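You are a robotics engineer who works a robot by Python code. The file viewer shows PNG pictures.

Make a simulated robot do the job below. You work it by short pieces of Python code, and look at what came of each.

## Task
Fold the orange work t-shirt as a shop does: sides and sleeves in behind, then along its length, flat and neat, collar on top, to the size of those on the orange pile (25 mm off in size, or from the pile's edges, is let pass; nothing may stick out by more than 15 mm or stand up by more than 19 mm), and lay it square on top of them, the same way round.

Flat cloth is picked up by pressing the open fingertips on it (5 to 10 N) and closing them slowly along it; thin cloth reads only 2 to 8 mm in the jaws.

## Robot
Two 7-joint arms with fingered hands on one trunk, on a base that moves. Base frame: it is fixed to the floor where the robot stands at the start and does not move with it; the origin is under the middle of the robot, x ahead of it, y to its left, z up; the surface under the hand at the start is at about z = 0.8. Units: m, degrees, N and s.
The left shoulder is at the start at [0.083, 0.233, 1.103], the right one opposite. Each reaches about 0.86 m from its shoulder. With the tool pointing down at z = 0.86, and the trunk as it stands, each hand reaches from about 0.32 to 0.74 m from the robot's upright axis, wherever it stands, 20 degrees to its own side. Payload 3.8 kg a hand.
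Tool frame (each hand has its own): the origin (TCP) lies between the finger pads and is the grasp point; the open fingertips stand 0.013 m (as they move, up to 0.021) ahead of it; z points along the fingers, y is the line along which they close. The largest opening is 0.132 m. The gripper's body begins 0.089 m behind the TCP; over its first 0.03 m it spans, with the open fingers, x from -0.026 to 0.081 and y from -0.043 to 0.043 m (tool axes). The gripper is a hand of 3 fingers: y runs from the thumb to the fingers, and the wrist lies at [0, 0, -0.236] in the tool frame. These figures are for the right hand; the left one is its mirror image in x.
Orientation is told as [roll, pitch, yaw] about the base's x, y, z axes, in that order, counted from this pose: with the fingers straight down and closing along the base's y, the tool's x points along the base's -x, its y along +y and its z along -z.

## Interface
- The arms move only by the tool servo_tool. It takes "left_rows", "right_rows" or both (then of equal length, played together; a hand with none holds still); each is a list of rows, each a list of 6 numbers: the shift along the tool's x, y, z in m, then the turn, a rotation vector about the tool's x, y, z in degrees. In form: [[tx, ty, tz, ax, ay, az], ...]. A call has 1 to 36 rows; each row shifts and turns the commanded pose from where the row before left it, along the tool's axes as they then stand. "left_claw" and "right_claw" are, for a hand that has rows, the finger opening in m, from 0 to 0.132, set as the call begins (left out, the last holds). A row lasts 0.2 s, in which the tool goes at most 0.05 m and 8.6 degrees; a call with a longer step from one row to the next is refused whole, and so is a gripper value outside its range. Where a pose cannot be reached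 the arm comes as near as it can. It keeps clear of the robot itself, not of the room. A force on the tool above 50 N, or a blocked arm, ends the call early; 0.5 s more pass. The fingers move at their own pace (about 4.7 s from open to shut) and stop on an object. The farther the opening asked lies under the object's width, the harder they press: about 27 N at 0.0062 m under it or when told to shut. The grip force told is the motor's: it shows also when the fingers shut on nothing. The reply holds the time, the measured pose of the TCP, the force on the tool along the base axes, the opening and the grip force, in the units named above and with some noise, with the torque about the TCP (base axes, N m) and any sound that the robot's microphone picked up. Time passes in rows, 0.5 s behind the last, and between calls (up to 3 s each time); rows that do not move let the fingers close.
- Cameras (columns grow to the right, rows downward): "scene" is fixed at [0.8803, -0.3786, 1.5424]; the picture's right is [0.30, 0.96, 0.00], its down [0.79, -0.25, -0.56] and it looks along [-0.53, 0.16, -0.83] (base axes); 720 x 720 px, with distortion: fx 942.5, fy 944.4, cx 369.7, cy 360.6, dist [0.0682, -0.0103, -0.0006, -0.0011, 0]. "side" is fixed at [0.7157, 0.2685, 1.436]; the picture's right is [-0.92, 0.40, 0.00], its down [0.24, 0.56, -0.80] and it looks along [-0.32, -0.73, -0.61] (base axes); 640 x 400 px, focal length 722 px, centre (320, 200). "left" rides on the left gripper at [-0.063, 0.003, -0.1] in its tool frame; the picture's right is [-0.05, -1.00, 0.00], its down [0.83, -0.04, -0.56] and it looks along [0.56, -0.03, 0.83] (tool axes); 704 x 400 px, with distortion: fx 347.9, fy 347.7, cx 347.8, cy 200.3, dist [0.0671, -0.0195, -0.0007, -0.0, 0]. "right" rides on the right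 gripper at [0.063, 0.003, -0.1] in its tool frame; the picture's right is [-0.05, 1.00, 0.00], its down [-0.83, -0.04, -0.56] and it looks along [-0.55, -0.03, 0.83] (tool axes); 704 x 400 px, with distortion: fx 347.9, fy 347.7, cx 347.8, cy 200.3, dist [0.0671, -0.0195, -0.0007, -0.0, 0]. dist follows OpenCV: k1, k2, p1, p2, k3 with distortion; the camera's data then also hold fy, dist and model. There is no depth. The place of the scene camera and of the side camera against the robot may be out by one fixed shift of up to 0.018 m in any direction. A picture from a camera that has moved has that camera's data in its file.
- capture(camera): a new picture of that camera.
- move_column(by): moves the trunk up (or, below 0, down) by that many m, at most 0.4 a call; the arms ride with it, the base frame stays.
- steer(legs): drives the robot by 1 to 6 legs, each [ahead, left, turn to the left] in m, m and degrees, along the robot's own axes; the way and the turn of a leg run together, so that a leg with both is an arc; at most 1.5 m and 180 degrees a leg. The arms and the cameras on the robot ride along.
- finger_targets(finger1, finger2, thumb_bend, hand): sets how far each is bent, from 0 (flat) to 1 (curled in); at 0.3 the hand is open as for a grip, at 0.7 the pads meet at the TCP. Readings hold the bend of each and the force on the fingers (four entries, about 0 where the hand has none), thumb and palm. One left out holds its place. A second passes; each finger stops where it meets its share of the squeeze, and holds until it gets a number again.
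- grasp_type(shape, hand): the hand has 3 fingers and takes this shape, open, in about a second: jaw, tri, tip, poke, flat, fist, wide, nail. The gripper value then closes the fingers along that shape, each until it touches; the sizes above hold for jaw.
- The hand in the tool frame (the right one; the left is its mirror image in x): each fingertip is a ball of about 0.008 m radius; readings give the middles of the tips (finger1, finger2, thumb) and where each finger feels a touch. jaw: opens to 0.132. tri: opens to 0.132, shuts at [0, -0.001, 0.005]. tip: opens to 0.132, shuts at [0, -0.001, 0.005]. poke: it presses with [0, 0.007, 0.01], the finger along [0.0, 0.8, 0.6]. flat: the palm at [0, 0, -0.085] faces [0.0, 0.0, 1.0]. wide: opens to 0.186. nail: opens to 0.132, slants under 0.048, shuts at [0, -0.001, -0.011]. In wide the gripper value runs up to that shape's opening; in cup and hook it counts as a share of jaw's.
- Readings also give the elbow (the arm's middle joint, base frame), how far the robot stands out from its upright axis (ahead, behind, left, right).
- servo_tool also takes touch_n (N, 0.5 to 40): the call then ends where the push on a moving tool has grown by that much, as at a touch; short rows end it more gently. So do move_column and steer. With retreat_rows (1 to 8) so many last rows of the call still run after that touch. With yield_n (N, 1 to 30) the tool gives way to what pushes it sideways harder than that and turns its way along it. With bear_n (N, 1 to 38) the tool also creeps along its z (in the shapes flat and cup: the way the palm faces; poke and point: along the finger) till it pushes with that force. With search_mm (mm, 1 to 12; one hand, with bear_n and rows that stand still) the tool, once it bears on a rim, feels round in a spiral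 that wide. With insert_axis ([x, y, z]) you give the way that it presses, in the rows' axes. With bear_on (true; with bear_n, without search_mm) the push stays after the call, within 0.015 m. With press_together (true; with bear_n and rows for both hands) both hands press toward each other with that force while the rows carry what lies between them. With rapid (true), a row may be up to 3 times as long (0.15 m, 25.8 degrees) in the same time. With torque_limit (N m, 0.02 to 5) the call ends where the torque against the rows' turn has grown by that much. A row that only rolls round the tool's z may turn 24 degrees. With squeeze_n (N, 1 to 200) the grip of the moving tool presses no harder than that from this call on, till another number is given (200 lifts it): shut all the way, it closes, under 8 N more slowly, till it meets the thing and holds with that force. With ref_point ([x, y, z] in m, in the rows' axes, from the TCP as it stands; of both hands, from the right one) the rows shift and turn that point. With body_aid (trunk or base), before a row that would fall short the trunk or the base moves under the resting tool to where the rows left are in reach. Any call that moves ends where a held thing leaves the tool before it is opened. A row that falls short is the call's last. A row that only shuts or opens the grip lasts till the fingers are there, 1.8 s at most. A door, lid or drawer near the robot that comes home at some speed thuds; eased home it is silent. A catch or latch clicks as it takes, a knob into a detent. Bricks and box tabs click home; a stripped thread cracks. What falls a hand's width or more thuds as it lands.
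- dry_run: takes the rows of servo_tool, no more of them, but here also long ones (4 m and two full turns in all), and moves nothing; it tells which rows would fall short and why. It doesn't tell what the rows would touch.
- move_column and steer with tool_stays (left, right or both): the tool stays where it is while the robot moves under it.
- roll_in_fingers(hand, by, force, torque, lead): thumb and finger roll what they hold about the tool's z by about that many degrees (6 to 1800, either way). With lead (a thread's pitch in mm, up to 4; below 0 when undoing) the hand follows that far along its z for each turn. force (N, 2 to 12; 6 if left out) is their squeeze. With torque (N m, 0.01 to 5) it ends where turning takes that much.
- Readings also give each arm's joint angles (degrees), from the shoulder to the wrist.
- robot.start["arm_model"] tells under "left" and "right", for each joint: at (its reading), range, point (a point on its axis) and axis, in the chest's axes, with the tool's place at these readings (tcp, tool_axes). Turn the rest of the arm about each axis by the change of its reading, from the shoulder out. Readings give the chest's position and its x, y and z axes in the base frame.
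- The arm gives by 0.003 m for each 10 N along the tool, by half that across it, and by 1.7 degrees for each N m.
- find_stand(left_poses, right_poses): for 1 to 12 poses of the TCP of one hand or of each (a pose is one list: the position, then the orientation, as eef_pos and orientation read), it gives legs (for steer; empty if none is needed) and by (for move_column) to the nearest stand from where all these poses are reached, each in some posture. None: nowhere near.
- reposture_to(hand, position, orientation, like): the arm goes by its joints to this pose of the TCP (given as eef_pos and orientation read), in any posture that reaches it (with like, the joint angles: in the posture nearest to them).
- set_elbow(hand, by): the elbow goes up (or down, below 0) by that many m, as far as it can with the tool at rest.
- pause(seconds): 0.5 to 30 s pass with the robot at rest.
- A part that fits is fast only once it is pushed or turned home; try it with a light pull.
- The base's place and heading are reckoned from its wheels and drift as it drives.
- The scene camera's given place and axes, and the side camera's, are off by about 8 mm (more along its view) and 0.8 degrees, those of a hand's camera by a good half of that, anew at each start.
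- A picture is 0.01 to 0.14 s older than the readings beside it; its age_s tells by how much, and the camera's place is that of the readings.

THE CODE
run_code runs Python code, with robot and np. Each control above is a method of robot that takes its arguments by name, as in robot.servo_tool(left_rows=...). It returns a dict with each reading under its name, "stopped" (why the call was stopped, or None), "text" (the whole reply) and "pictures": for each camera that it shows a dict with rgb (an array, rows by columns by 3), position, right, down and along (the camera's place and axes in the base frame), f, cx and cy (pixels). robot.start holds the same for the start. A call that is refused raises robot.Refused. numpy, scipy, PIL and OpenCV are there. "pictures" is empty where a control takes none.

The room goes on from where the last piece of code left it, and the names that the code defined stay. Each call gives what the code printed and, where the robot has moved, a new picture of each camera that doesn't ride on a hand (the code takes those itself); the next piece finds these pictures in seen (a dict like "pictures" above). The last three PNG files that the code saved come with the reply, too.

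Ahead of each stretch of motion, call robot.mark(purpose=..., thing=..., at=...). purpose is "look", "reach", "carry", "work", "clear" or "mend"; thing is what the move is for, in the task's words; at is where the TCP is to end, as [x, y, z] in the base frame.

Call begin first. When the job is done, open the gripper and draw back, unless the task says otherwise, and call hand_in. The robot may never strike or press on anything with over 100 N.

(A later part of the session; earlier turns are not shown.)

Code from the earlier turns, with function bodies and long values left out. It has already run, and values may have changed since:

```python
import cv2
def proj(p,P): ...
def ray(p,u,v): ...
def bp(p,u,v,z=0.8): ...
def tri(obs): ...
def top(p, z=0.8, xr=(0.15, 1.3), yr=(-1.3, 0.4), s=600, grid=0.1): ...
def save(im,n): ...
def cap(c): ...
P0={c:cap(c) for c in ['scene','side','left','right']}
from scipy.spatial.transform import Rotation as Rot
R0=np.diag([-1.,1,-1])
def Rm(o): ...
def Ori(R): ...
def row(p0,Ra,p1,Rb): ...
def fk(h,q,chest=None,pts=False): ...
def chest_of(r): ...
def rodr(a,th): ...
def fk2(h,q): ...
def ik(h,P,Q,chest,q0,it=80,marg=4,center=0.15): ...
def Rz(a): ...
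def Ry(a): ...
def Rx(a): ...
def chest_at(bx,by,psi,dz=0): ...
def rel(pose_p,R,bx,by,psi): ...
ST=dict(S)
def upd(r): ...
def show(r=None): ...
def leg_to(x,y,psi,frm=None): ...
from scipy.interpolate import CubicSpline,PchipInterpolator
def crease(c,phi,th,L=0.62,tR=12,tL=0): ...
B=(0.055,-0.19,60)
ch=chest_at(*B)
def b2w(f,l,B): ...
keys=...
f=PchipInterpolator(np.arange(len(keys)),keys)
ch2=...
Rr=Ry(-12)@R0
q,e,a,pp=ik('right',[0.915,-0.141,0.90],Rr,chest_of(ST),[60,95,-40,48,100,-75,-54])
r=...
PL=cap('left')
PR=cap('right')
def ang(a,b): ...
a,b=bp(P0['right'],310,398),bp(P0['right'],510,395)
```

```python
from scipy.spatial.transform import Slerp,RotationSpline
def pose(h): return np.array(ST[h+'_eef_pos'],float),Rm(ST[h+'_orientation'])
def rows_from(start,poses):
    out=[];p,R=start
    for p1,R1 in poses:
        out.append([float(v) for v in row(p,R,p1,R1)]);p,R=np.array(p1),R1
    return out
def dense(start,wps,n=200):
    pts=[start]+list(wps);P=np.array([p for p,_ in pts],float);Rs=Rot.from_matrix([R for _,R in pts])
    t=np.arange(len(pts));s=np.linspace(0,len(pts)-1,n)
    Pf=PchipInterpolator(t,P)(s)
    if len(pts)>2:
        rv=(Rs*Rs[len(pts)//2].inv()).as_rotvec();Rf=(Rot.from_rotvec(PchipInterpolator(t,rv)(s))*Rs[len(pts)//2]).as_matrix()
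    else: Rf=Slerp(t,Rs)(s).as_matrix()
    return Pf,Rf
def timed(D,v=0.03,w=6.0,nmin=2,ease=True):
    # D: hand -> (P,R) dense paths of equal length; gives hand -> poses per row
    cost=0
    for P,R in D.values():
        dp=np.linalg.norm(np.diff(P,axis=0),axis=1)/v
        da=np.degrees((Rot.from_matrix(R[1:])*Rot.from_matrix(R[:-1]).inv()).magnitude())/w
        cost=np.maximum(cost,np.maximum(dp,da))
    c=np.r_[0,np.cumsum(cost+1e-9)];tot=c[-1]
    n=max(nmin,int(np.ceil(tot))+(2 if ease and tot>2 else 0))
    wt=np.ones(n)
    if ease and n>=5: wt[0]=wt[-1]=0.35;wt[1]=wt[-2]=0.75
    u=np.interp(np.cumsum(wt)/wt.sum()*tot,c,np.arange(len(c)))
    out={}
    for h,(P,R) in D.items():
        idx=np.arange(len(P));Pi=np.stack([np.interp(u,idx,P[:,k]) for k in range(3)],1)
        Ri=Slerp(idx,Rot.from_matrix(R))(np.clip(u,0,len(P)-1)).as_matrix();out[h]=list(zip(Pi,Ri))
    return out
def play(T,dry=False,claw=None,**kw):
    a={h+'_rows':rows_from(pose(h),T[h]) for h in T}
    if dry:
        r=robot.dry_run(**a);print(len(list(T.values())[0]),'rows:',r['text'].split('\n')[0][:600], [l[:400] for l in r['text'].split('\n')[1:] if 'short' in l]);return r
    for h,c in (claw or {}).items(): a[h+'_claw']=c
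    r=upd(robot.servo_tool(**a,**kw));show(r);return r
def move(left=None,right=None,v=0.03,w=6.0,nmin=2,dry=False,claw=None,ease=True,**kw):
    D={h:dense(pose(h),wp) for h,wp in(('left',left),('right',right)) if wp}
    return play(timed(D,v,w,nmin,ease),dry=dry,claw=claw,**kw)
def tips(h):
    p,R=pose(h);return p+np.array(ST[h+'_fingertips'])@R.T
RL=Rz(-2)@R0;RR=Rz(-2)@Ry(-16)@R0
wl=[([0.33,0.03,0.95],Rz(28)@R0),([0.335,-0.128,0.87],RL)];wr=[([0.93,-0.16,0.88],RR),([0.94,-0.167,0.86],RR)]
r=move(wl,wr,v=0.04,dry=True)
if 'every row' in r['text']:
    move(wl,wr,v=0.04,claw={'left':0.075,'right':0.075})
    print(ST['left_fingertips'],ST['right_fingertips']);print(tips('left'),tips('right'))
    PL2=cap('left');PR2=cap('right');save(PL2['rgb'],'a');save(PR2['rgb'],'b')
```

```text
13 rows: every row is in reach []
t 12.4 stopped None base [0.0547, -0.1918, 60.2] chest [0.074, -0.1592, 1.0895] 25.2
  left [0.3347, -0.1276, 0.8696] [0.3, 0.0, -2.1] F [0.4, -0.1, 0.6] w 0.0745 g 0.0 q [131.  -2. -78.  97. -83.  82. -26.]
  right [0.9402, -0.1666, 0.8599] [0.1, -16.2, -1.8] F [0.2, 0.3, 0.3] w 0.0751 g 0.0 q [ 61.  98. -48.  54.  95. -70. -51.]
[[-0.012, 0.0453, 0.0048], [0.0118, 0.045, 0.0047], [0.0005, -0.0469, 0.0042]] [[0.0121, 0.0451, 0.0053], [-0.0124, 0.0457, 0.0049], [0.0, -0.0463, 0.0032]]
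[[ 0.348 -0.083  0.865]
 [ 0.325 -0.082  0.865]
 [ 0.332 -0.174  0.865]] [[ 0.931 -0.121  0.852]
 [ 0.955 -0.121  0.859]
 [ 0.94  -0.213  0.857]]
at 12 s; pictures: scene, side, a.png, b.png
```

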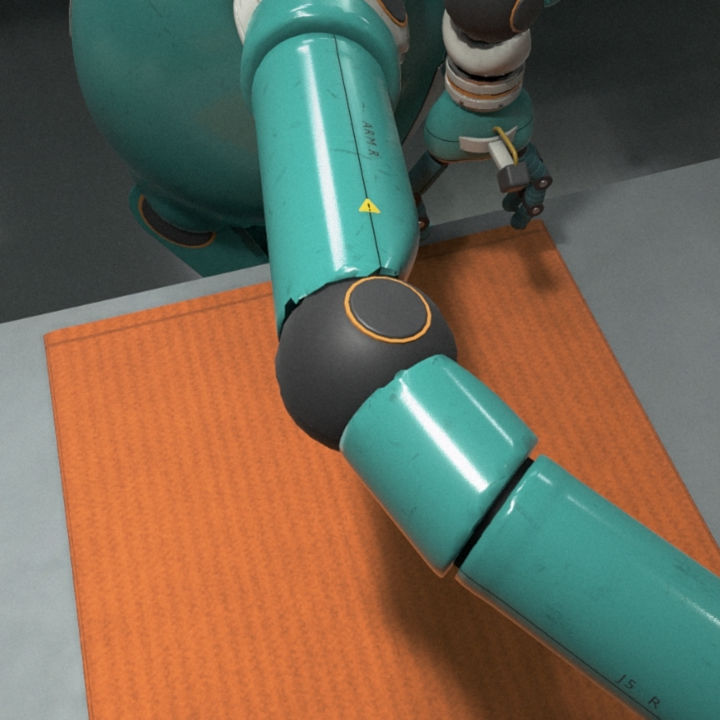

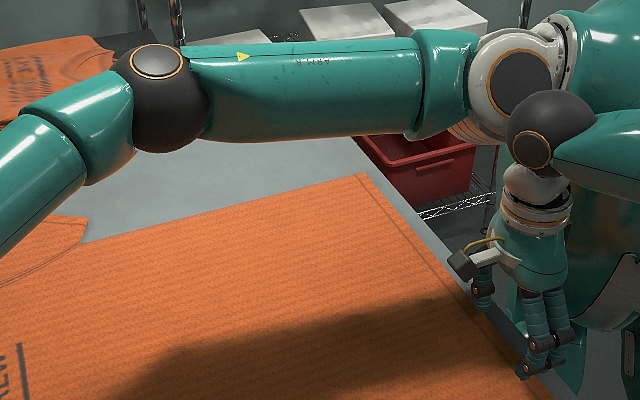

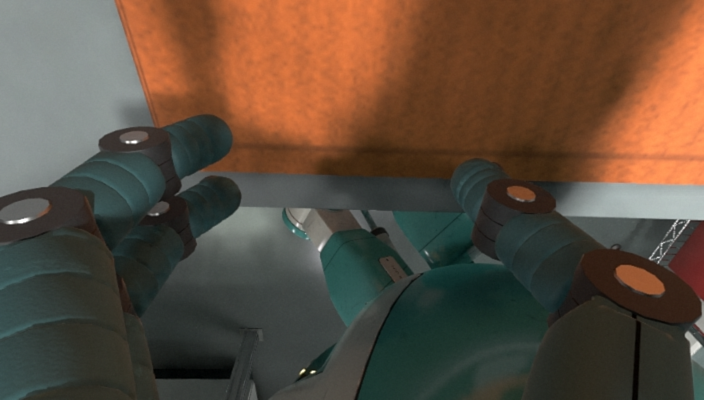

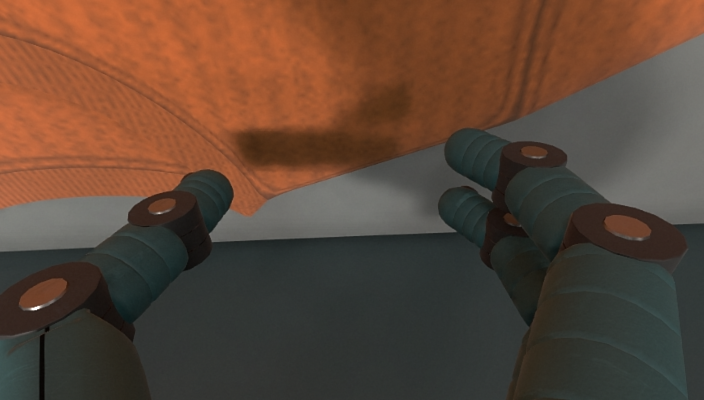

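```python
print(tri([(PR,229,204),(PR2,249,216)]),tri([(PR,432,127),(PR2,512,119)]),tri([(PR,246,186),(PR2,268,197)]))
for z in (0.80,0.805,0.81):
    print(z,'tip',bp(PR2,249,216,z),'seam',bp(PR2,512,119,z),bp(PR2,268,197,z),'| hem',bp(PL2,250,173,z),bp(PL2,700,185,z),'side',bp(PL2,115,0,z),bp(PL2,152,115,z))
for h,p in(('left',PL2),('right',PR2)):
    im=p['rgb'].copy()
    for t in tips(h):
        u,v=proj(p,t);cv2.circle(im,(int(u),int(v)),int(347*0.008/np.linalg.norm(t-p['position'])),(255,255,0),1)
    save(im,'a' if h=='left' else 'b')
```

```text
(array([ 1.001, -0.225,  0.82 ]), [np.float64(0.00019729042938328243), np.float64(0.00019729042938309131)]) (array([ 0.956, -0.091,  0.807]), [np.float64(0.001187221349723738), np.float64(0.0011872213497236387)]) (array([ 0.983, -0.209,  0.822]), [np.float64(0.0008297931538098257), np.float64(0.0008297931538097939)])
0.8 tip [ 1.025 -0.236  0.8  ] seam [ 0.963 -0.088  0.8  ] [ 1.008 -0.219  0.8  ] | hem [ 0.301 -0.074  0.8  ] [ 0.298 -0.32   0.8  ] side [ 0.382 -0.031  0.8  ] [ 0.333 -0.031  0.8  ]
0.805 tip [ 1.019 -0.233  0.805] seam [ 0.959 -0.091  0.805] [ 1.002 -0.217  0.805] | hem [ 0.304 -0.076  0.805] [ 0.301 -0.314  0.805] side [ 0.382 -0.034  0.805] [ 0.335 -0.034  0.805]
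0.81 tip [ 1.013 -0.231  0.81 ] seam [ 0.955 -0.093  0.81 ] [ 0.997 -0.215  0.81 ] | hem [ 0.307 -0.077  0.81 ] [ 0.303 -0.309  0.81 ] side [ 0.383 -0.037  0.81 ] [ 0.337 -0.036  0.81 ]
at 12 s; pictures: a.png, b.png
```

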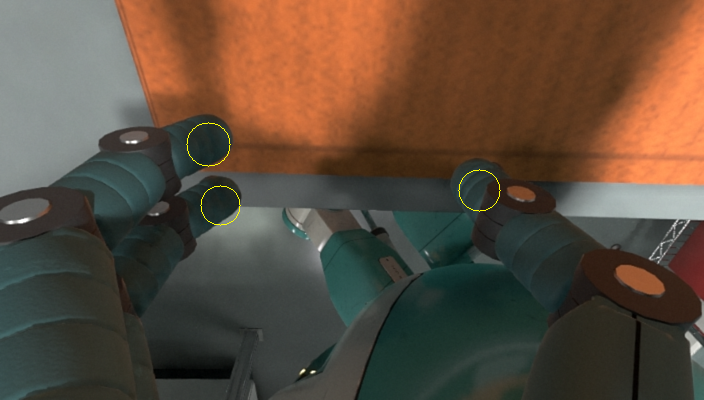

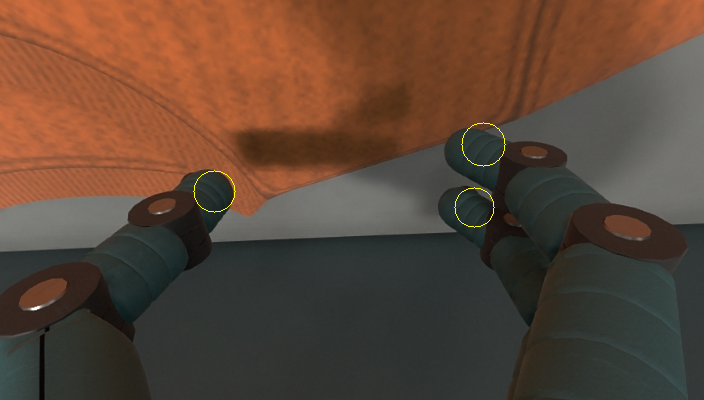

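```python
robot.mark(purpose='reach',thing='orange work t-shirt, shoulder and hem at the left fold line',at=[0.948,-0.16,0.82])
RR=Rz(-2)@Rx(3)@Ry(-16)@R0
move([([0.328,-0.142,0.836],RL)],[([0.944,-0.160,0.836],RR)],v=0.012)
Z=lambda n:[[0,0,0,0,0,0]]*n
r=upd(robot.servo_tool(left_rows=Z(10),right_rows=Z(10),bear_n=7));print(r['text'])
PL2=cap('left');PR2=cap('right');save(PL2['rgb'],'a');save(PR2['rgb'],'b')
```

```text
t 14.1 stopped None base [0.0547, -0.1918, 60.2] chest [0.074, -0.1593, 1.0895] 25.2
  left [0.3281, -0.1426, 0.8356] [-0.3, 0.1, -2.1] F [0.3, 0.4, 0.6] w 0.0745 g 0.0 q [129.  -5. -81.  97. -86.  79. -24.]
  right [0.9437, -0.1602, 0.836] [3.1, -16.2, -2.8] F [-0.2, 0.3, 0.4] w 0.0751 g 0.0 q [ 58.  96. -48.  53.  97. -66. -51.]
time: 16.5
left_eef_pos: [0.3275, -0.1423, 0.8149]
left_orientation: [0.0, 0.0, -2.1]
left_contact_force: [1.0, -0.2, 4.8]
left_mean force: [0.34, 0.05, 1.11]
left_ft_torque: [0.19, 0.02, -0.03]
left_width: 0.0745
left_gripper_force: 0.1
left_shape: jaw
left_bend: [0.47, 0.47, 0.48]
left_finger forces: [0.0, 0.0, 0.0, 0.1, 0.0, 0.1]
left_fingertips: [[-0.012, 0.0453, 0.0048], [0.0118, 0.045, 0.0047], [0.0005, -0.0469, 0.0042]]
left_joint angles: [127.0, -6.3, -83.9, 96.2, -87.8, 77.3, -23.5]
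left_elbow: [0.1951, 0.118, 1.115]
right_eef_pos: [0.9467, -0.1604, 0.8279]
right_orientation: [2.9, -16.1, -2.9]
right_contact_force: [-0.7, 0.9, 8.5]
right_mean force: [-0.36, 0.5, 4.71]
right_ft_torque: [-0.42, 0.01, -0.02]
right_width: 0.0745
right_gripper_force: 0.0
right_shape: jaw
right_bend: [0.47, 0.47, 0.48]
right_finger forces: [0.0, 0.1, 0.0, 0.1, 0.0, 0.1]
right_fingertips: [[0.0121, 0.0451, 0.0053], [-0.0124, 0.0457, 0.0049], [0.0, -0.0463, 0.0032]]
right_joint angles: [58.6, 94.0, -47.8, 50.2, 96.4, -65.5, -52.3]
right_elbow: [0.619, -0.305, 1.098]
left joints allow a turn about the tool's z of: [140.0, -220.0]
right joints allow a turn about the tool's z of: [220.0, -120.0]
trunk travel left (down, up): [-0.39, 0.092]
robot x, y, heading: [0.0547, -0.1918, 60.2]
stands out: [0.54, 0.28, 0.32, 0.78]
chest position: [0.073, -0.1593, 1.0898]
chest axes: [[0.4527, 0.7841, -0.4245], [-0.8662, 0.4997, -0.0007], [0.2116, 0.368, 0.9054]]
at 17 s; pictures: scene, side, a.png, b.png
```

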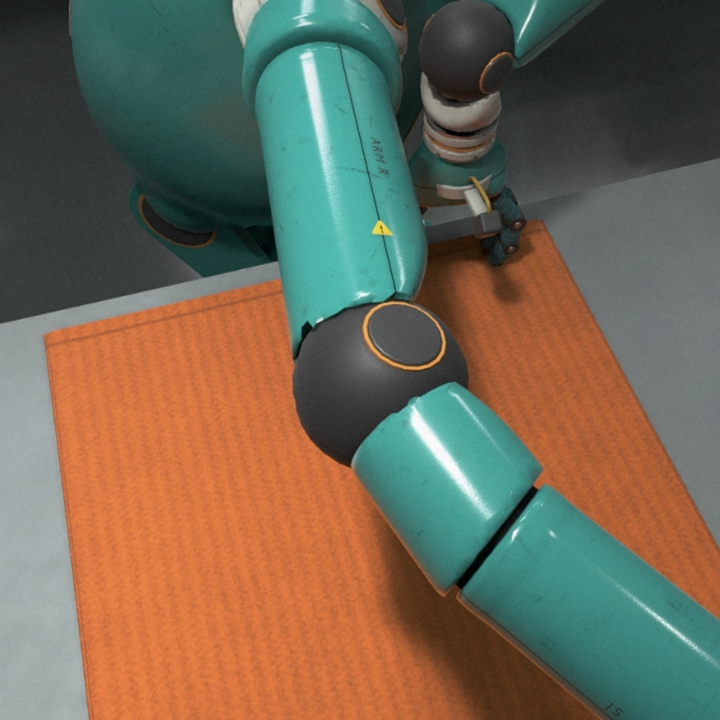

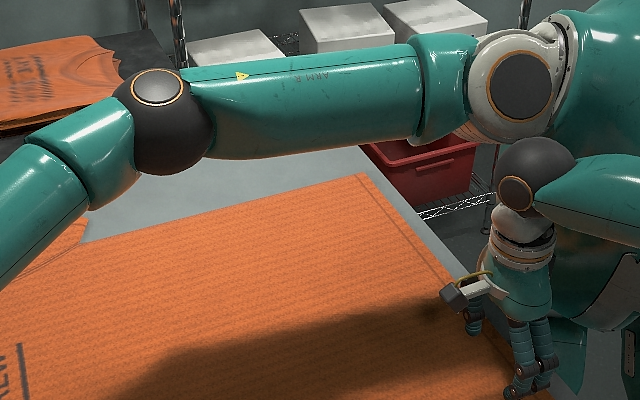

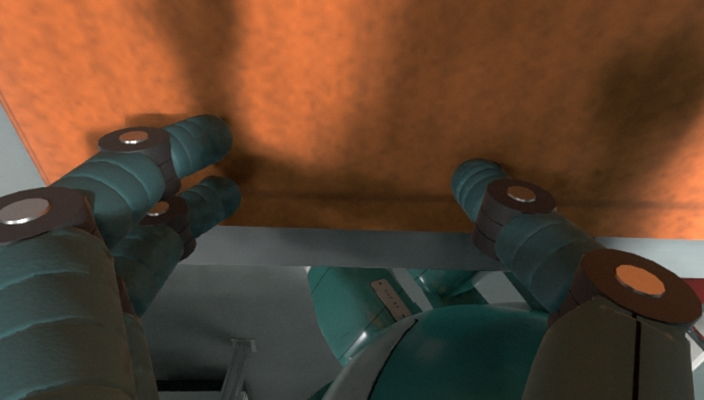

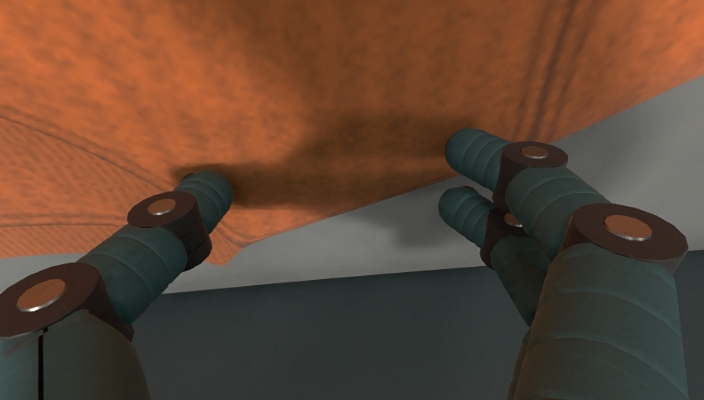

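```python
def wrow(h,dp=(0,0,0),rv=(0,0,0)):
    p,R=pose(h);return [float(v) for v in list(R.T@np.array(dp,float))+list(R.T@np.array(rv,float))]
def bal():
    for h in('left','right'):
        F=np.array(ST[h+'_contact_force']);T=np.array(ST[h+'_ft_torque'])
        print(h,'F',F,'T',T,'cop',np.array([-T[1],T[0]])/max(F[2],0.5),'ff',ST[h+'_finger forces'])
r=upd(robot.servo_tool(left_rows=[wrow('left',rv=(0.8,0,0))]+Z(5),right_rows=[wrow('right',rv=(-2.5,0,0))]+Z(5),bear_n=7));show(r);bal()
```

```text
t 18.0 stopped None base [0.0547, -0.1918, 60.2] chest [0.073, -0.1594, 1.0898] 25.1
  left [0.3279, -0.1427, 0.8142] [0.6, -0.3, -2.0] F [0.3, 0.0, 8.2] w 0.0751 g 0.1 q [127.  -7. -84.  96. -88.  77. -23.]
  right [0.9469, -0.1602, 0.8269] [1.1, -16.1, -2.5] F [-0.3, -0.3, 6.5] w 0.0758 g 0.0 q [ 60.  93. -48.  50.  94. -67. -52.]
left F [0.3 0.  8.2] T [-0.03  0.04 -0.01] cop [-0.005 -0.004] ff [0.0, 0.0, 0.0, 0.1, 0.1, 0.0]
right F [-0.3 -0.3  6.5] T [0.23 0.12 0.03] cop [-0.018  0.035] ff [2.9, 0.0, 0.0, 0.1, 0.0, 0.0]
at 18 s; pictures: scene, side
```

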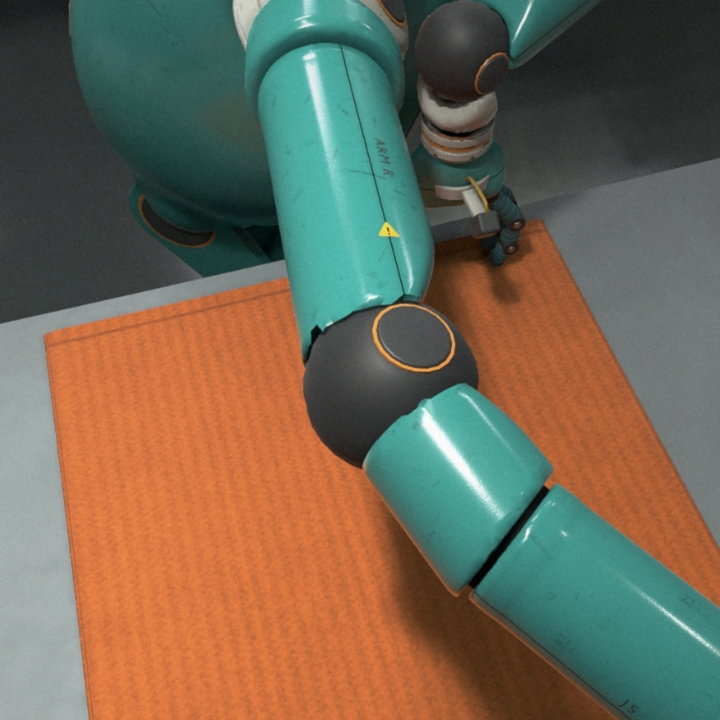

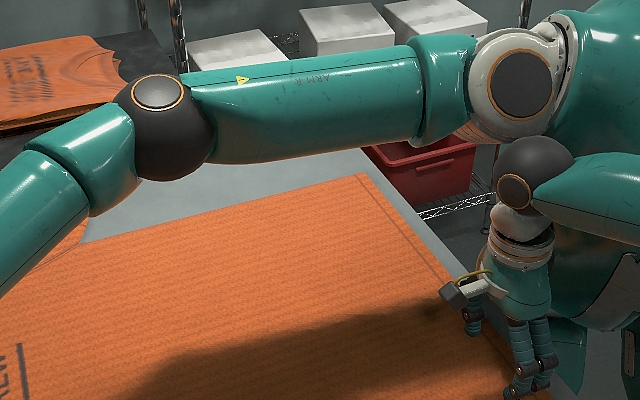

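```python
robot.mark(purpose='work',thing='orange work t-shirt, pinch the left fold line',at=[0.947,-0.16,0.827])
r=upd(robot.servo_tool(left_rows=Z(17),right_rows=[wrow('right',rv=(0.6,0,0))]+Z(16),bear_n=7,left_claw=0,right_claw=0));show(r);bal()
PL2=cap('left');PR2=cap('right');save(PL2['rgb'],'a');save(PR2['rgb'],'b')
```

```text
t 21.9 stopped None base [0.0547, -0.1918, 60.2] chest [0.0732, -0.1592, 1.0897] 25.1
  left [0.3289, -0.1416, 0.8155] [0.6, -0.1, -1.9] F [0.8, 0.5, 3.6] w 0.0017 g 27.1 q [127.  -7. -84.  96. -88.  78. -23.]
  right [0.9472, -0.1602, 0.826] [1.2, -16.3, -2.5] F [-0.7, -0.3, 5.1] w 0.0058 g 26.9 q [ 60.  93. -48.  50.  94. -67. -52.]
left F [0.8 0.5 3.6] T [-0.03 -0.05  0.01] cop [ 0.014 -0.008] ff [0.0, 0.1, 0.1, 0.0, 0.0, 0.0]
right F [-0.7 -0.3  5.1] T [-0.05  0.03  0.01] cop [-0.006 -0.01 ] ff [0.0, 0.0, 0.0, 0.0, 0.0, 0.1]
at 22 s; pictures: scene, side, a.png, b.png
```

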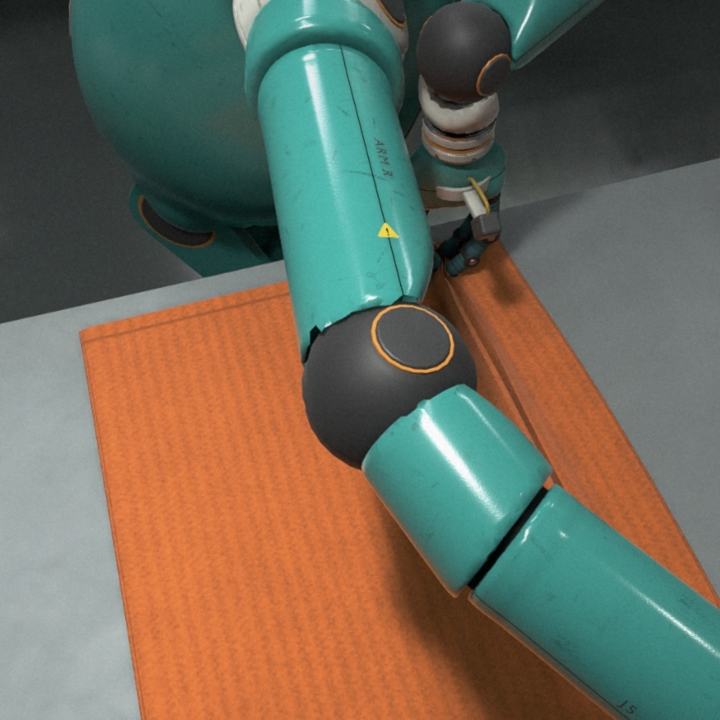

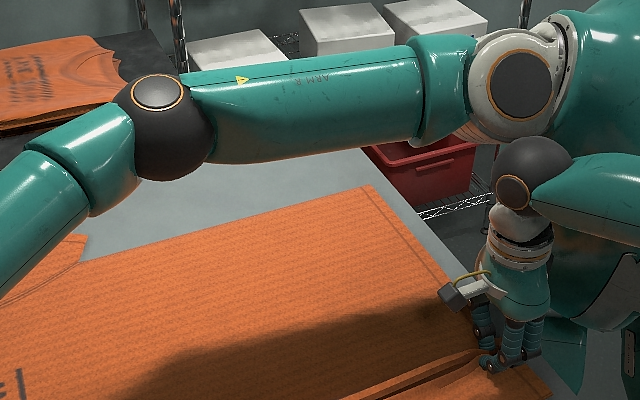

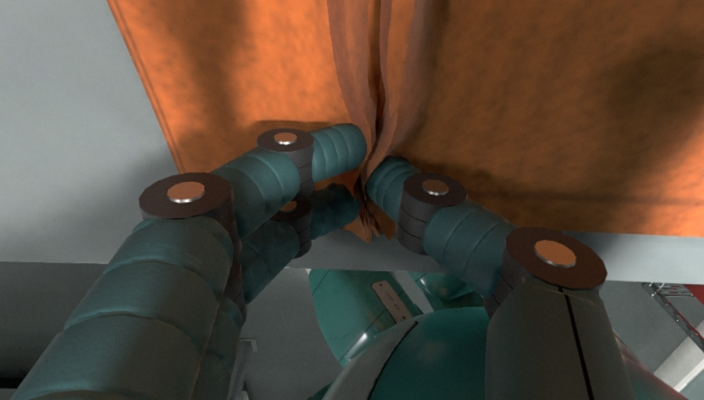

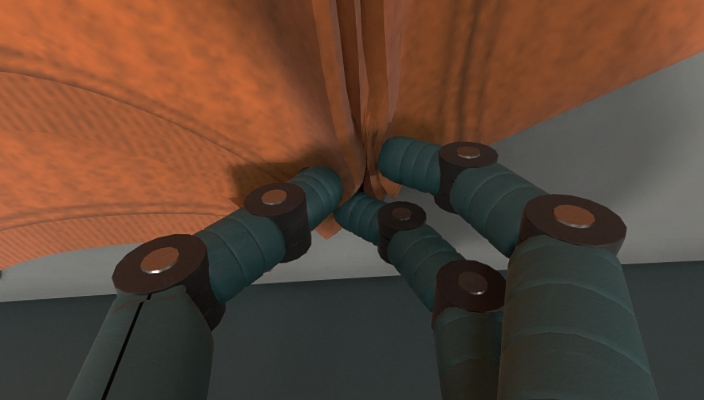

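```python
def zoom(p,x0,x1,y0,y1,k=3): return cv2.resize(np.ascontiguousarray(p['rgb'][y0:y1,x0:x1]),None,fx=k,fy=k,interpolation=cv2.INTER_CUBIC)
print(ST['left_fingertips'],ST['right_fingertips'])
save(np.hstack([zoom(PL2,260,460,60,280),zoom(PR2,260,460,60,280)]),'c')
pl,Rl=pose('left');pr,Rr=pose('right')
pl0=pl.copy();pr0=pr+[0,0,-0.011]   # right arm reads 11 mm higher at this reach
c0=(pl+pr)/2;d=pr-pl;L0=np.linalg.norm(d[:2]);phi0=ang(pl,pr);print(c0,L0,phi0)
GL=Rz(-phi0)@Rl;GR=Rz(-phi0)@Rr
def crease(c,phi,th,L=None,dzr=0.006):
    L=L or L0;Rc=Rz(phi)@Rx(th);c=np.array(c,float);u=Rz(phi)@[1,0,0]
    return (c-u*L/2-[0,0,dzr/2],Rc@GL),(c+u*L/2+[0,0,dzr/2],Rc@GR)
def crease_path(keys,n=200,**kw):
    keys=np.array(keys,float);f=PchipInterpolator(np.arange(len(keys)),keys);ks=f(np.linspace(0,len(keys)-1,n))
    ps=[crease(k[:3],k[3],k[4],k[5] if len(k)>5 else None,**kw) for k in ks]
    D={}
    for i,h in enumerate(('left','right')):
        P=np.array([p[i][0] for p in ps]);R=np.array([p[i][1] for p in ps])
        p,Q=pose(h);w=np.clip(1-np.arange(n)/(0.3*n),0,1)
        dR=Rot.from_matrix(Q@R[0].T).as_rotvec()
        D[h]=(P+np.outer(w,p-P[0]),(Rot.from_rotvec(np.outer(w,dR))*Rot.from_matrix(R)).as_matrix())
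    return D
robot.mark(purpose='carry',thing='orange work t-shirt, lift by the fold line to turn it over',at=[0.94,-0.18,0.91])
T=timed(crease_path([list(c0)+[phi0,0],[c0[0]-0.002,c0[1],0.86,phi0-1,3],[c0[0]-0.004,c0[1],0.91,phi0-4,8]]),v=0.015)
r=play(T,dry=True)
if 'every row' in r['text']: play(T)
PL2=cap('left');PR2=cap('right');save(PL2['rgb'],'a');save(PR2['rgb'],'b')
```

```text
[[-0.0117, 0.0005, 0.0063], [0.0117, 0.0018, 0.0047], [-0.0002, -0.018, 0.0038]] [[0.0118, 0.0229, 0.0013], [-0.0125, 0.0048, 0.0073], [0.0003, -0.0065, 0.0028]]
[ 0.638 -0.151  0.821] 0.6185797038377513 -1.72
9 rows: every row is in reach []
t 24.4 stopped None base [0.0547, -0.1918, 60.2] chest [0.0739, -0.1592, 1.0896] 25.2
  left [0.3264, -0.1203, 0.9041] [8.6, 0.2, -5.7] F [1.5, -0.3, 0.2] w 0.0024 g 26.9 q [137.  -3. -75.  97. -81.  89. -27.]
  right [0.9428, -0.1818, 0.9103] [9.3, -15.9, -8.4] F [-0.6, 0.3, 0.0] w 0.0027 g 11.7 q [ 53. 105. -43.  55. 108. -67. -52.]
at 25 s; pictures: scene, side, c.png, a.png, b.png
```

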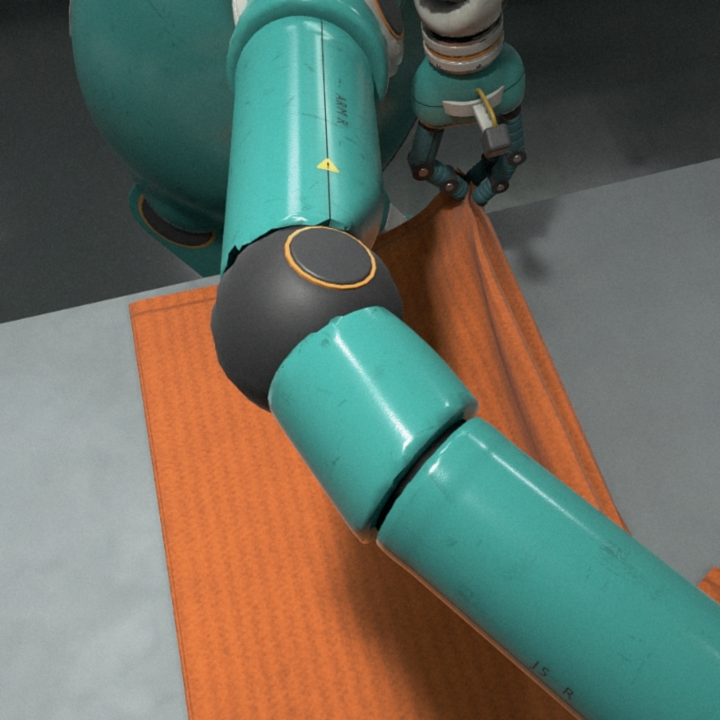

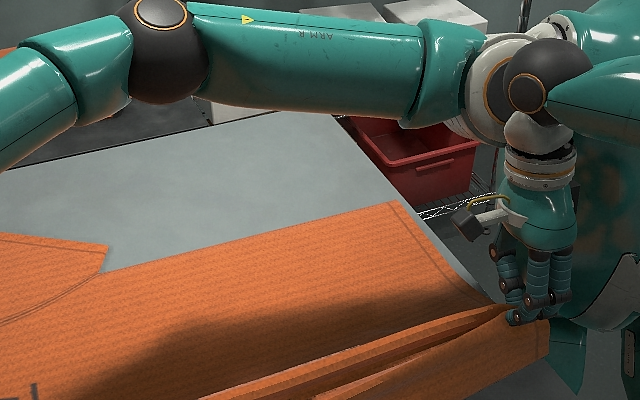

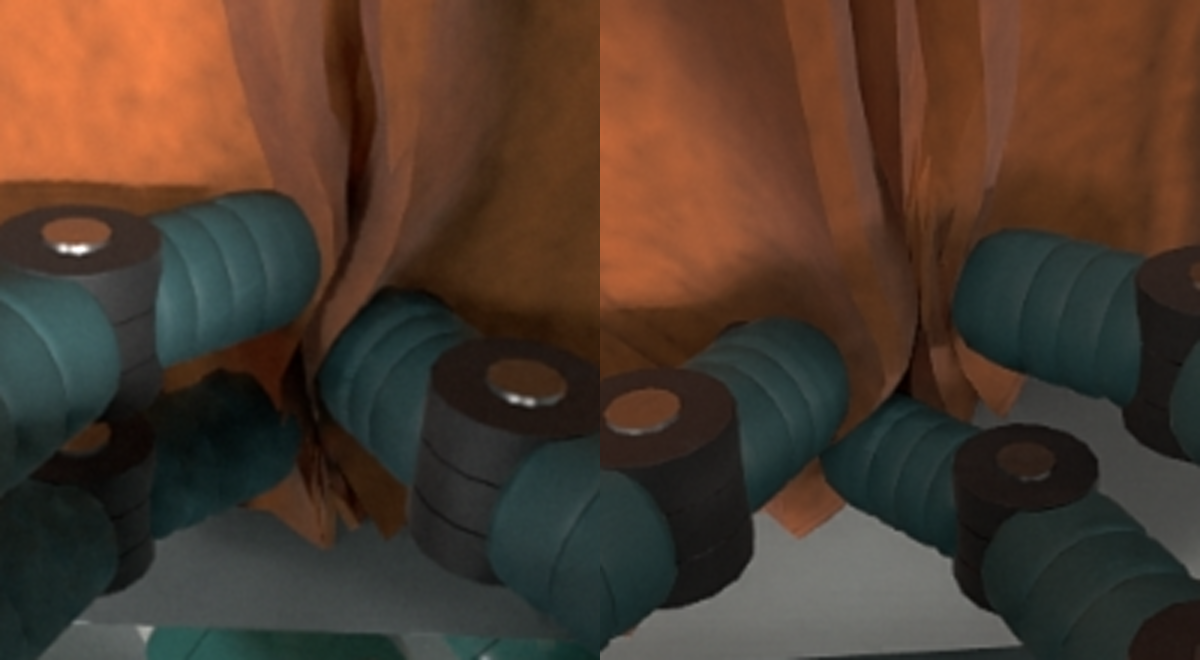

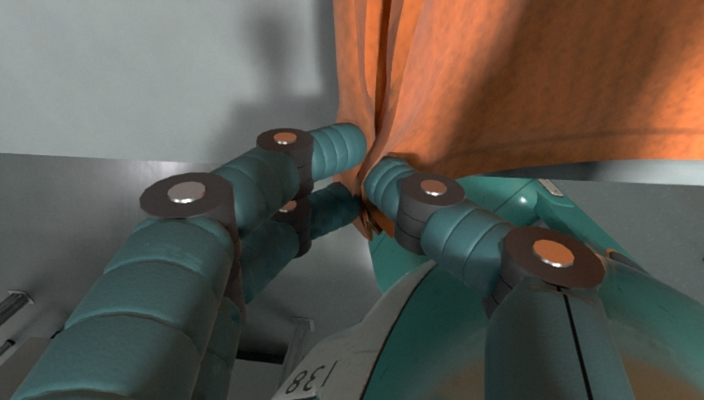

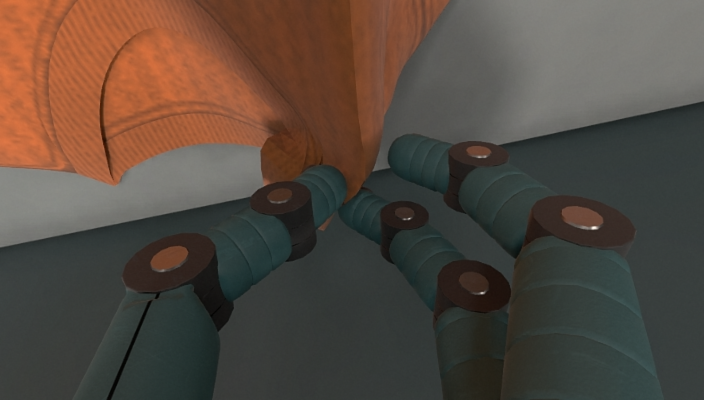

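```python
print(ST['right_fingertips'],ST['right_bend'],ST['right_finger forces'])
robot.mark(purpose='mend',thing='orange work t-shirt, tighten the right pinch',at=ST['right_eef_pos'])
r=upd(robot.servo_tool(right_rows=Z(4),right_claw=0));show(r)
print(ST['right_fingertips'],ST['right_bend'],ST['right_finger forces'])
PR3=cap('right');save(np.hstack([zoom(PR2,200,460,60,280),zoom(PR3,200,460,60,280)]),'c')
```

```text
[[0.012, 0.0263, 0.0039], [-0.0131, 0.0073, 0.0083], [0.0002, -0.0053, 0.0045]] [0.6, 0.69, 0.7] [0.1, 0.0, 0.0, 0.0, 0.0, 0.0]
t 25.7 stopped None base [0.0547, -0.1918, 60.2] chest [0.0739, -0.1592, 1.0896] 25.2
  left [0.3264, -0.1205, 0.9039] [8.6, 0.2, -5.7] F [1.5, -0.3, 0.0] w 0.0024 g 26.6 q [137.  -3. -75.  97. -81.  89. -27.]
  right [0.9427, -0.1815, 0.91] [9.3, -15.9, -8.4] F [-0.6, 0.3, -0.1] w 0.0027 g 12.4 q [ 53. 105. -43.  55. 108. -67. -52.]
[[0.012, 0.0263, 0.0039], [-0.0131, 0.0073, 0.0083], [0.0002, -0.0053, 0.0045]] [0.6, 0.69, 0.7] [0.0, 0.1, 0.1, 0.0, 0.0, 0.0]
at 26 s; pictures: scene, side, c.png
```

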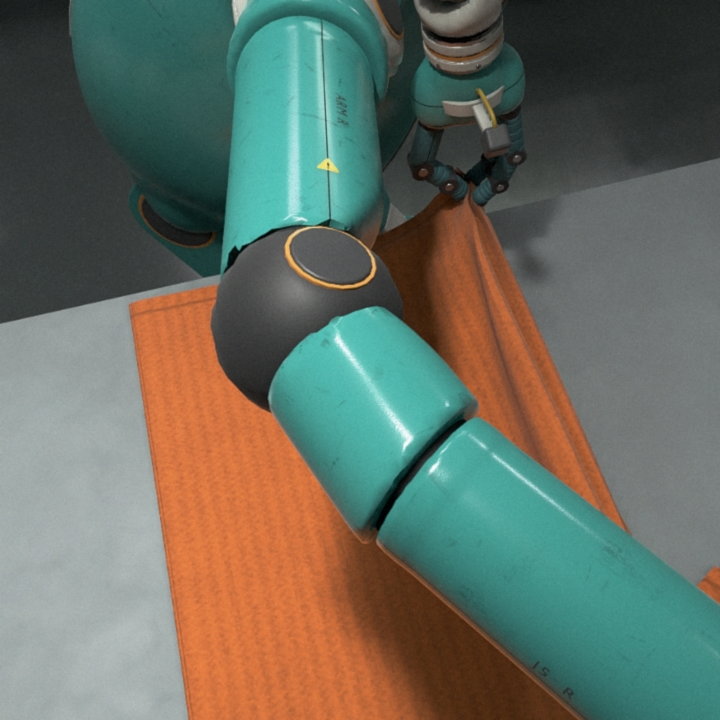

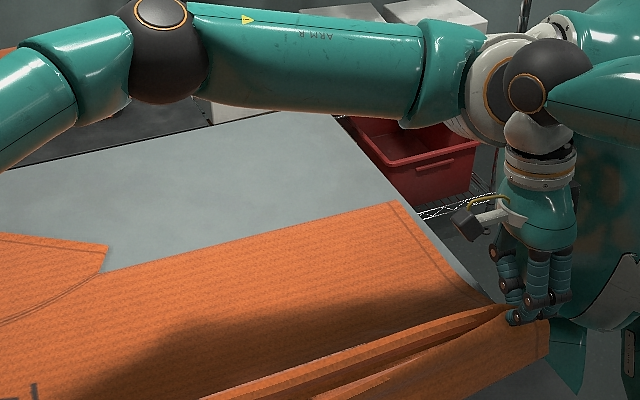

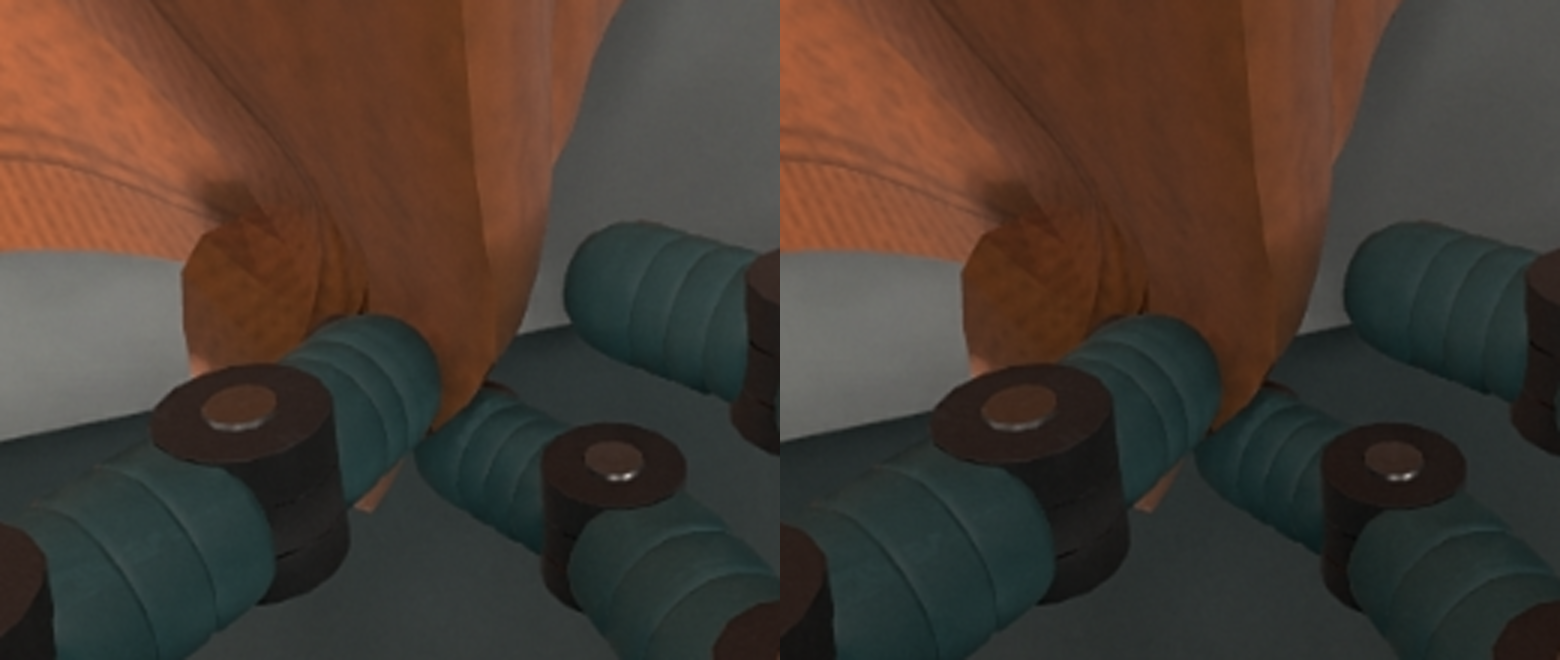

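```python
r=upd(robot.finger_targets(finger1=0.75,hand='right'));show(r)
print(ST['right_fingertips'],ST['right_bend'],ST['right_finger forces'])
PR3=cap('right');save(PR3['rgb'],'b');save(zoom(PR3,200,460,60,280),'c')
```

```text
t 26.7 stopped None base [0.0547, -0.1918, 60.2] chest [0.0739, -0.1592, 1.0896] 25.2
  left [0.3265, -0.1205, 0.9039] [8.6, 0.2, -5.7] F [1.5, -0.2, 0.3] w 0.0024 g 26.8 q [137.  -3. -75.  97. -81.  89. -27.]
  right [0.9428, -0.1816, 0.9099] [9.3, -15.9, -8.4] F [-0.5, 0.2, 0.0] w 0.0065 g 0.0 q [ 53. 105. -43.  55. 108. -67. -52.]
[[0.0116, 0.0123, 0.004], [-0.0121, 0.0078, 0.008], [-0.0011, -0.007, 0.0052]] [0.68, 0.69, 0.7] [0.0, 0.0, 0.1, 0.1, 0.0, 0.0]
at 27 s; pictures: scene, side, b.png, c.png
```

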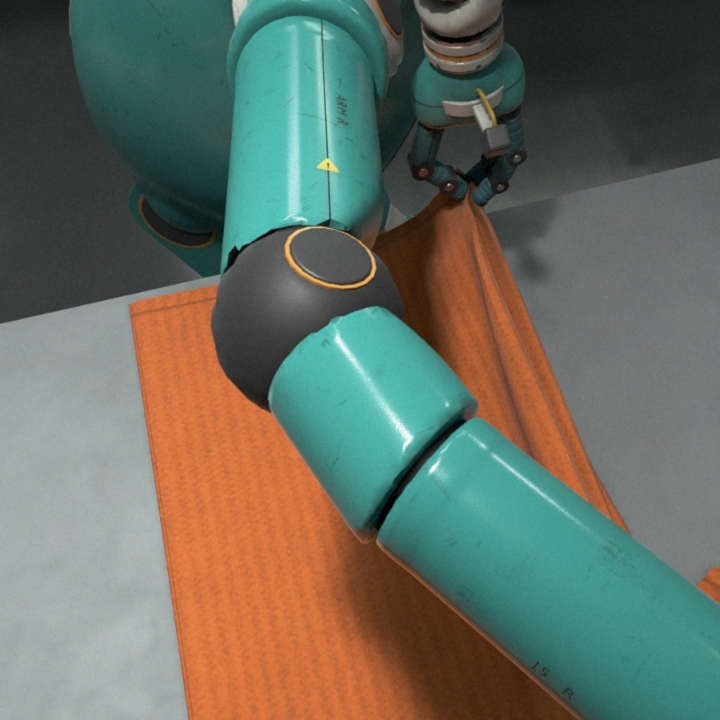

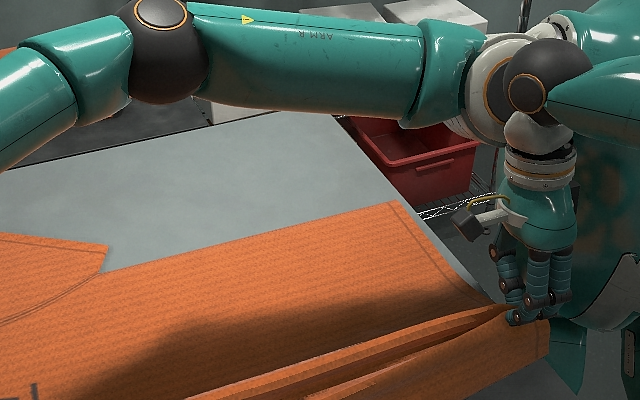

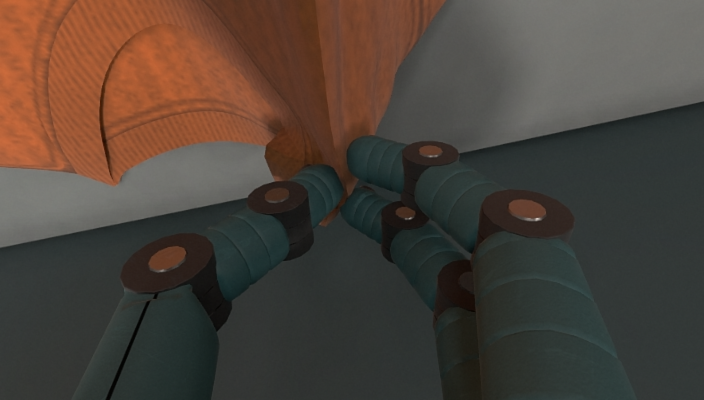

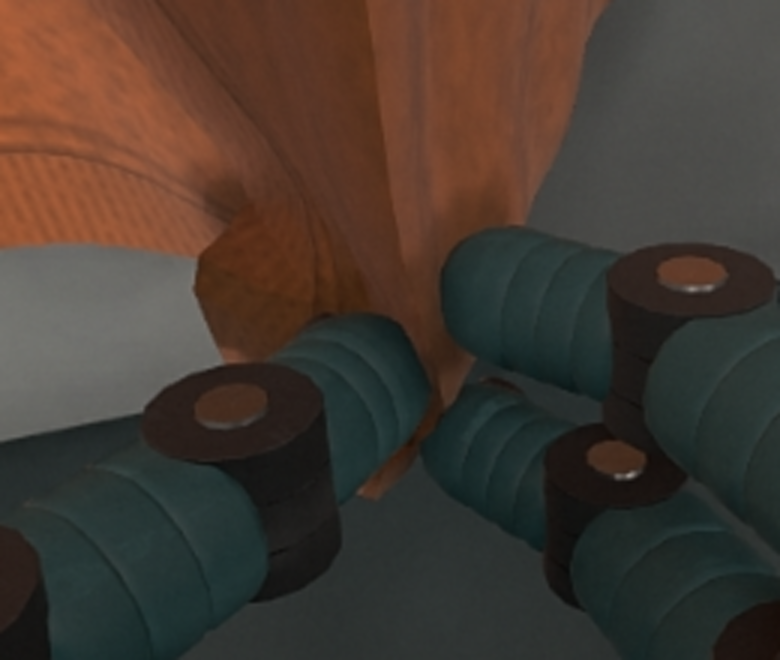

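```python
r=upd(robot.servo_tool(right_rows=Z(5),right_claw=0));show(r)
print(ST['right_fingertips'],ST['right_bend'],ST['right_finger forces'])
PR3=cap('right');save(PR3['rgb'],'b');save(zoom(PR3,200,460,60,280),'c')
```

```text
t 27.9 stopped None base [0.0547, -0.1918, 60.2] chest [0.0739, -0.1592, 1.0896] 25.2
  left [0.3265, -0.1205, 0.9039] [8.6, 0.2, -5.7] F [1.3, -0.3, 0.0] w 0.0024 g 27.2 q [137.  -3. -75.  97. -81.  89. -27.]
  right [0.9428, -0.1816, 0.9099] [9.3, -15.9, -8.4] F [-0.6, 0.3, 0.0] w 0.0 g 12.4 q [ 53. 105. -43.  55. 108. -67. -52.]
[[0.0117, 0.0134, 0.0048], [-0.0124, 0.0064, 0.0085], [-0.0011, -0.007, 0.0052]] [0.67, 0.7, 0.7] [0.0, 0.1, 0.0, 0.0, 0.0, 0.1]
at 28 s; pictures: scene, side, b.png, c.png
```

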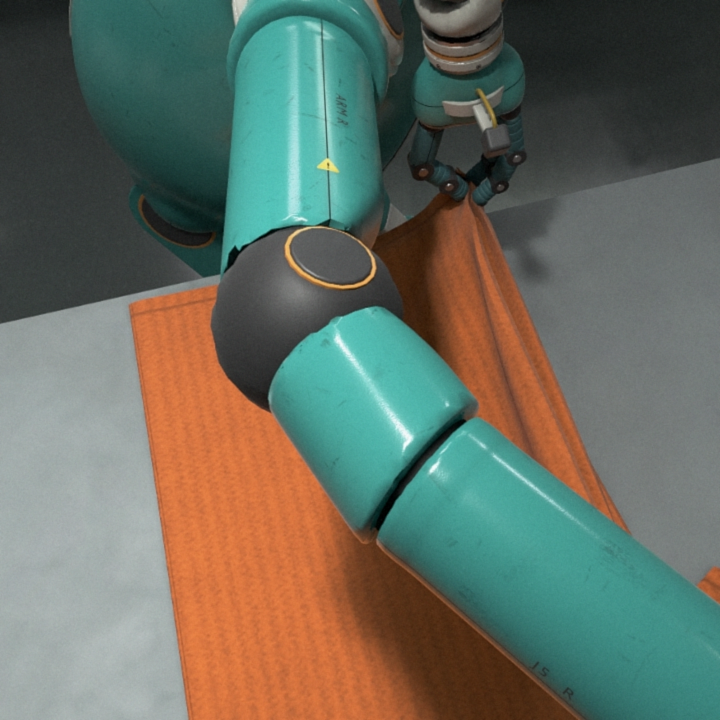

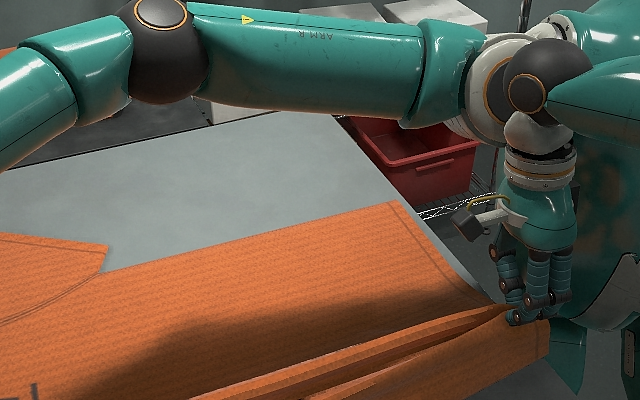

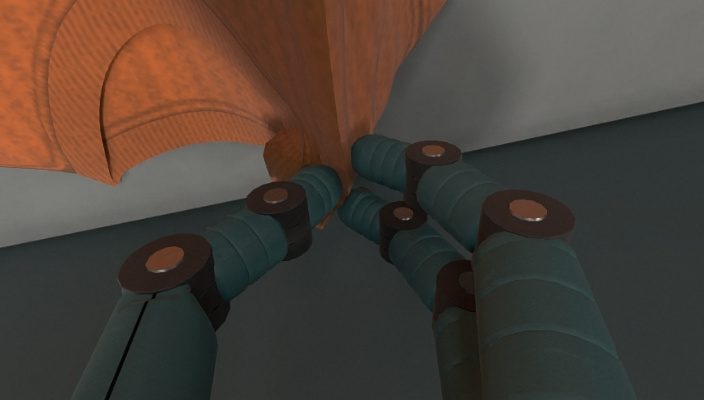

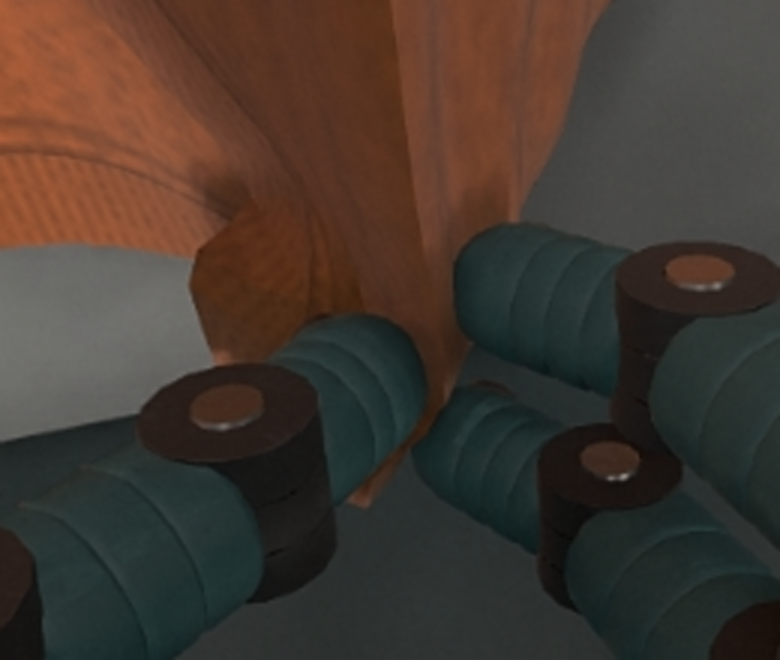

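```python
B=tuple(ST['robot x, y, heading'])
def cur_c(): return list((pose('left')[0]+pose('right')[0])/2)
L1=L0-0.003
keys=[cur_c()+[-5.7,8,L0],[0.615,-0.11,1.05,-19,32,L1],b2w(0.43,-0.33,B)+[1.16,-26,50,L1]]
robot.mark(purpose='carry',thing='orange work t-shirt, lift by the fold line to turn it over',at=[float(v) for v in crease(keys[-1][:3],-26,50)[1][0]])
T=timed(crease_path(keys),v=0.022,w=4)
r=play(T,dry=True)
if 'every row' in r['text']: play(T)
PL2=cap('left');PR2=cap('right');save(PL2['rgb'],'a');save(PR2['rgb'],'b')
```

```text
20 rows: every row is in reach []
t 32.3 stopped None base [0.0547, -0.1918, 60.2] chest [0.0739, -0.1591, 1.0895] 25.2
  left [0.2775, 0.1527, 1.157] [50.8, 0.1, -26.3] F [1.6, -0.5, -0.2] w 0.0014 g 27.6 q [154.  41. -73. 120. -93. 105. -67.]
  right [0.8319, -0.1176, 1.1631] [52.1, -9.7, -39.6] F [-1.4, 0.9, 0.4] w 0.0 g 12.5 q [ 80. 142. -57.  99. 119. -42.  -6.]
at 33 s; pictures: scene, side, a.png, b.png
```

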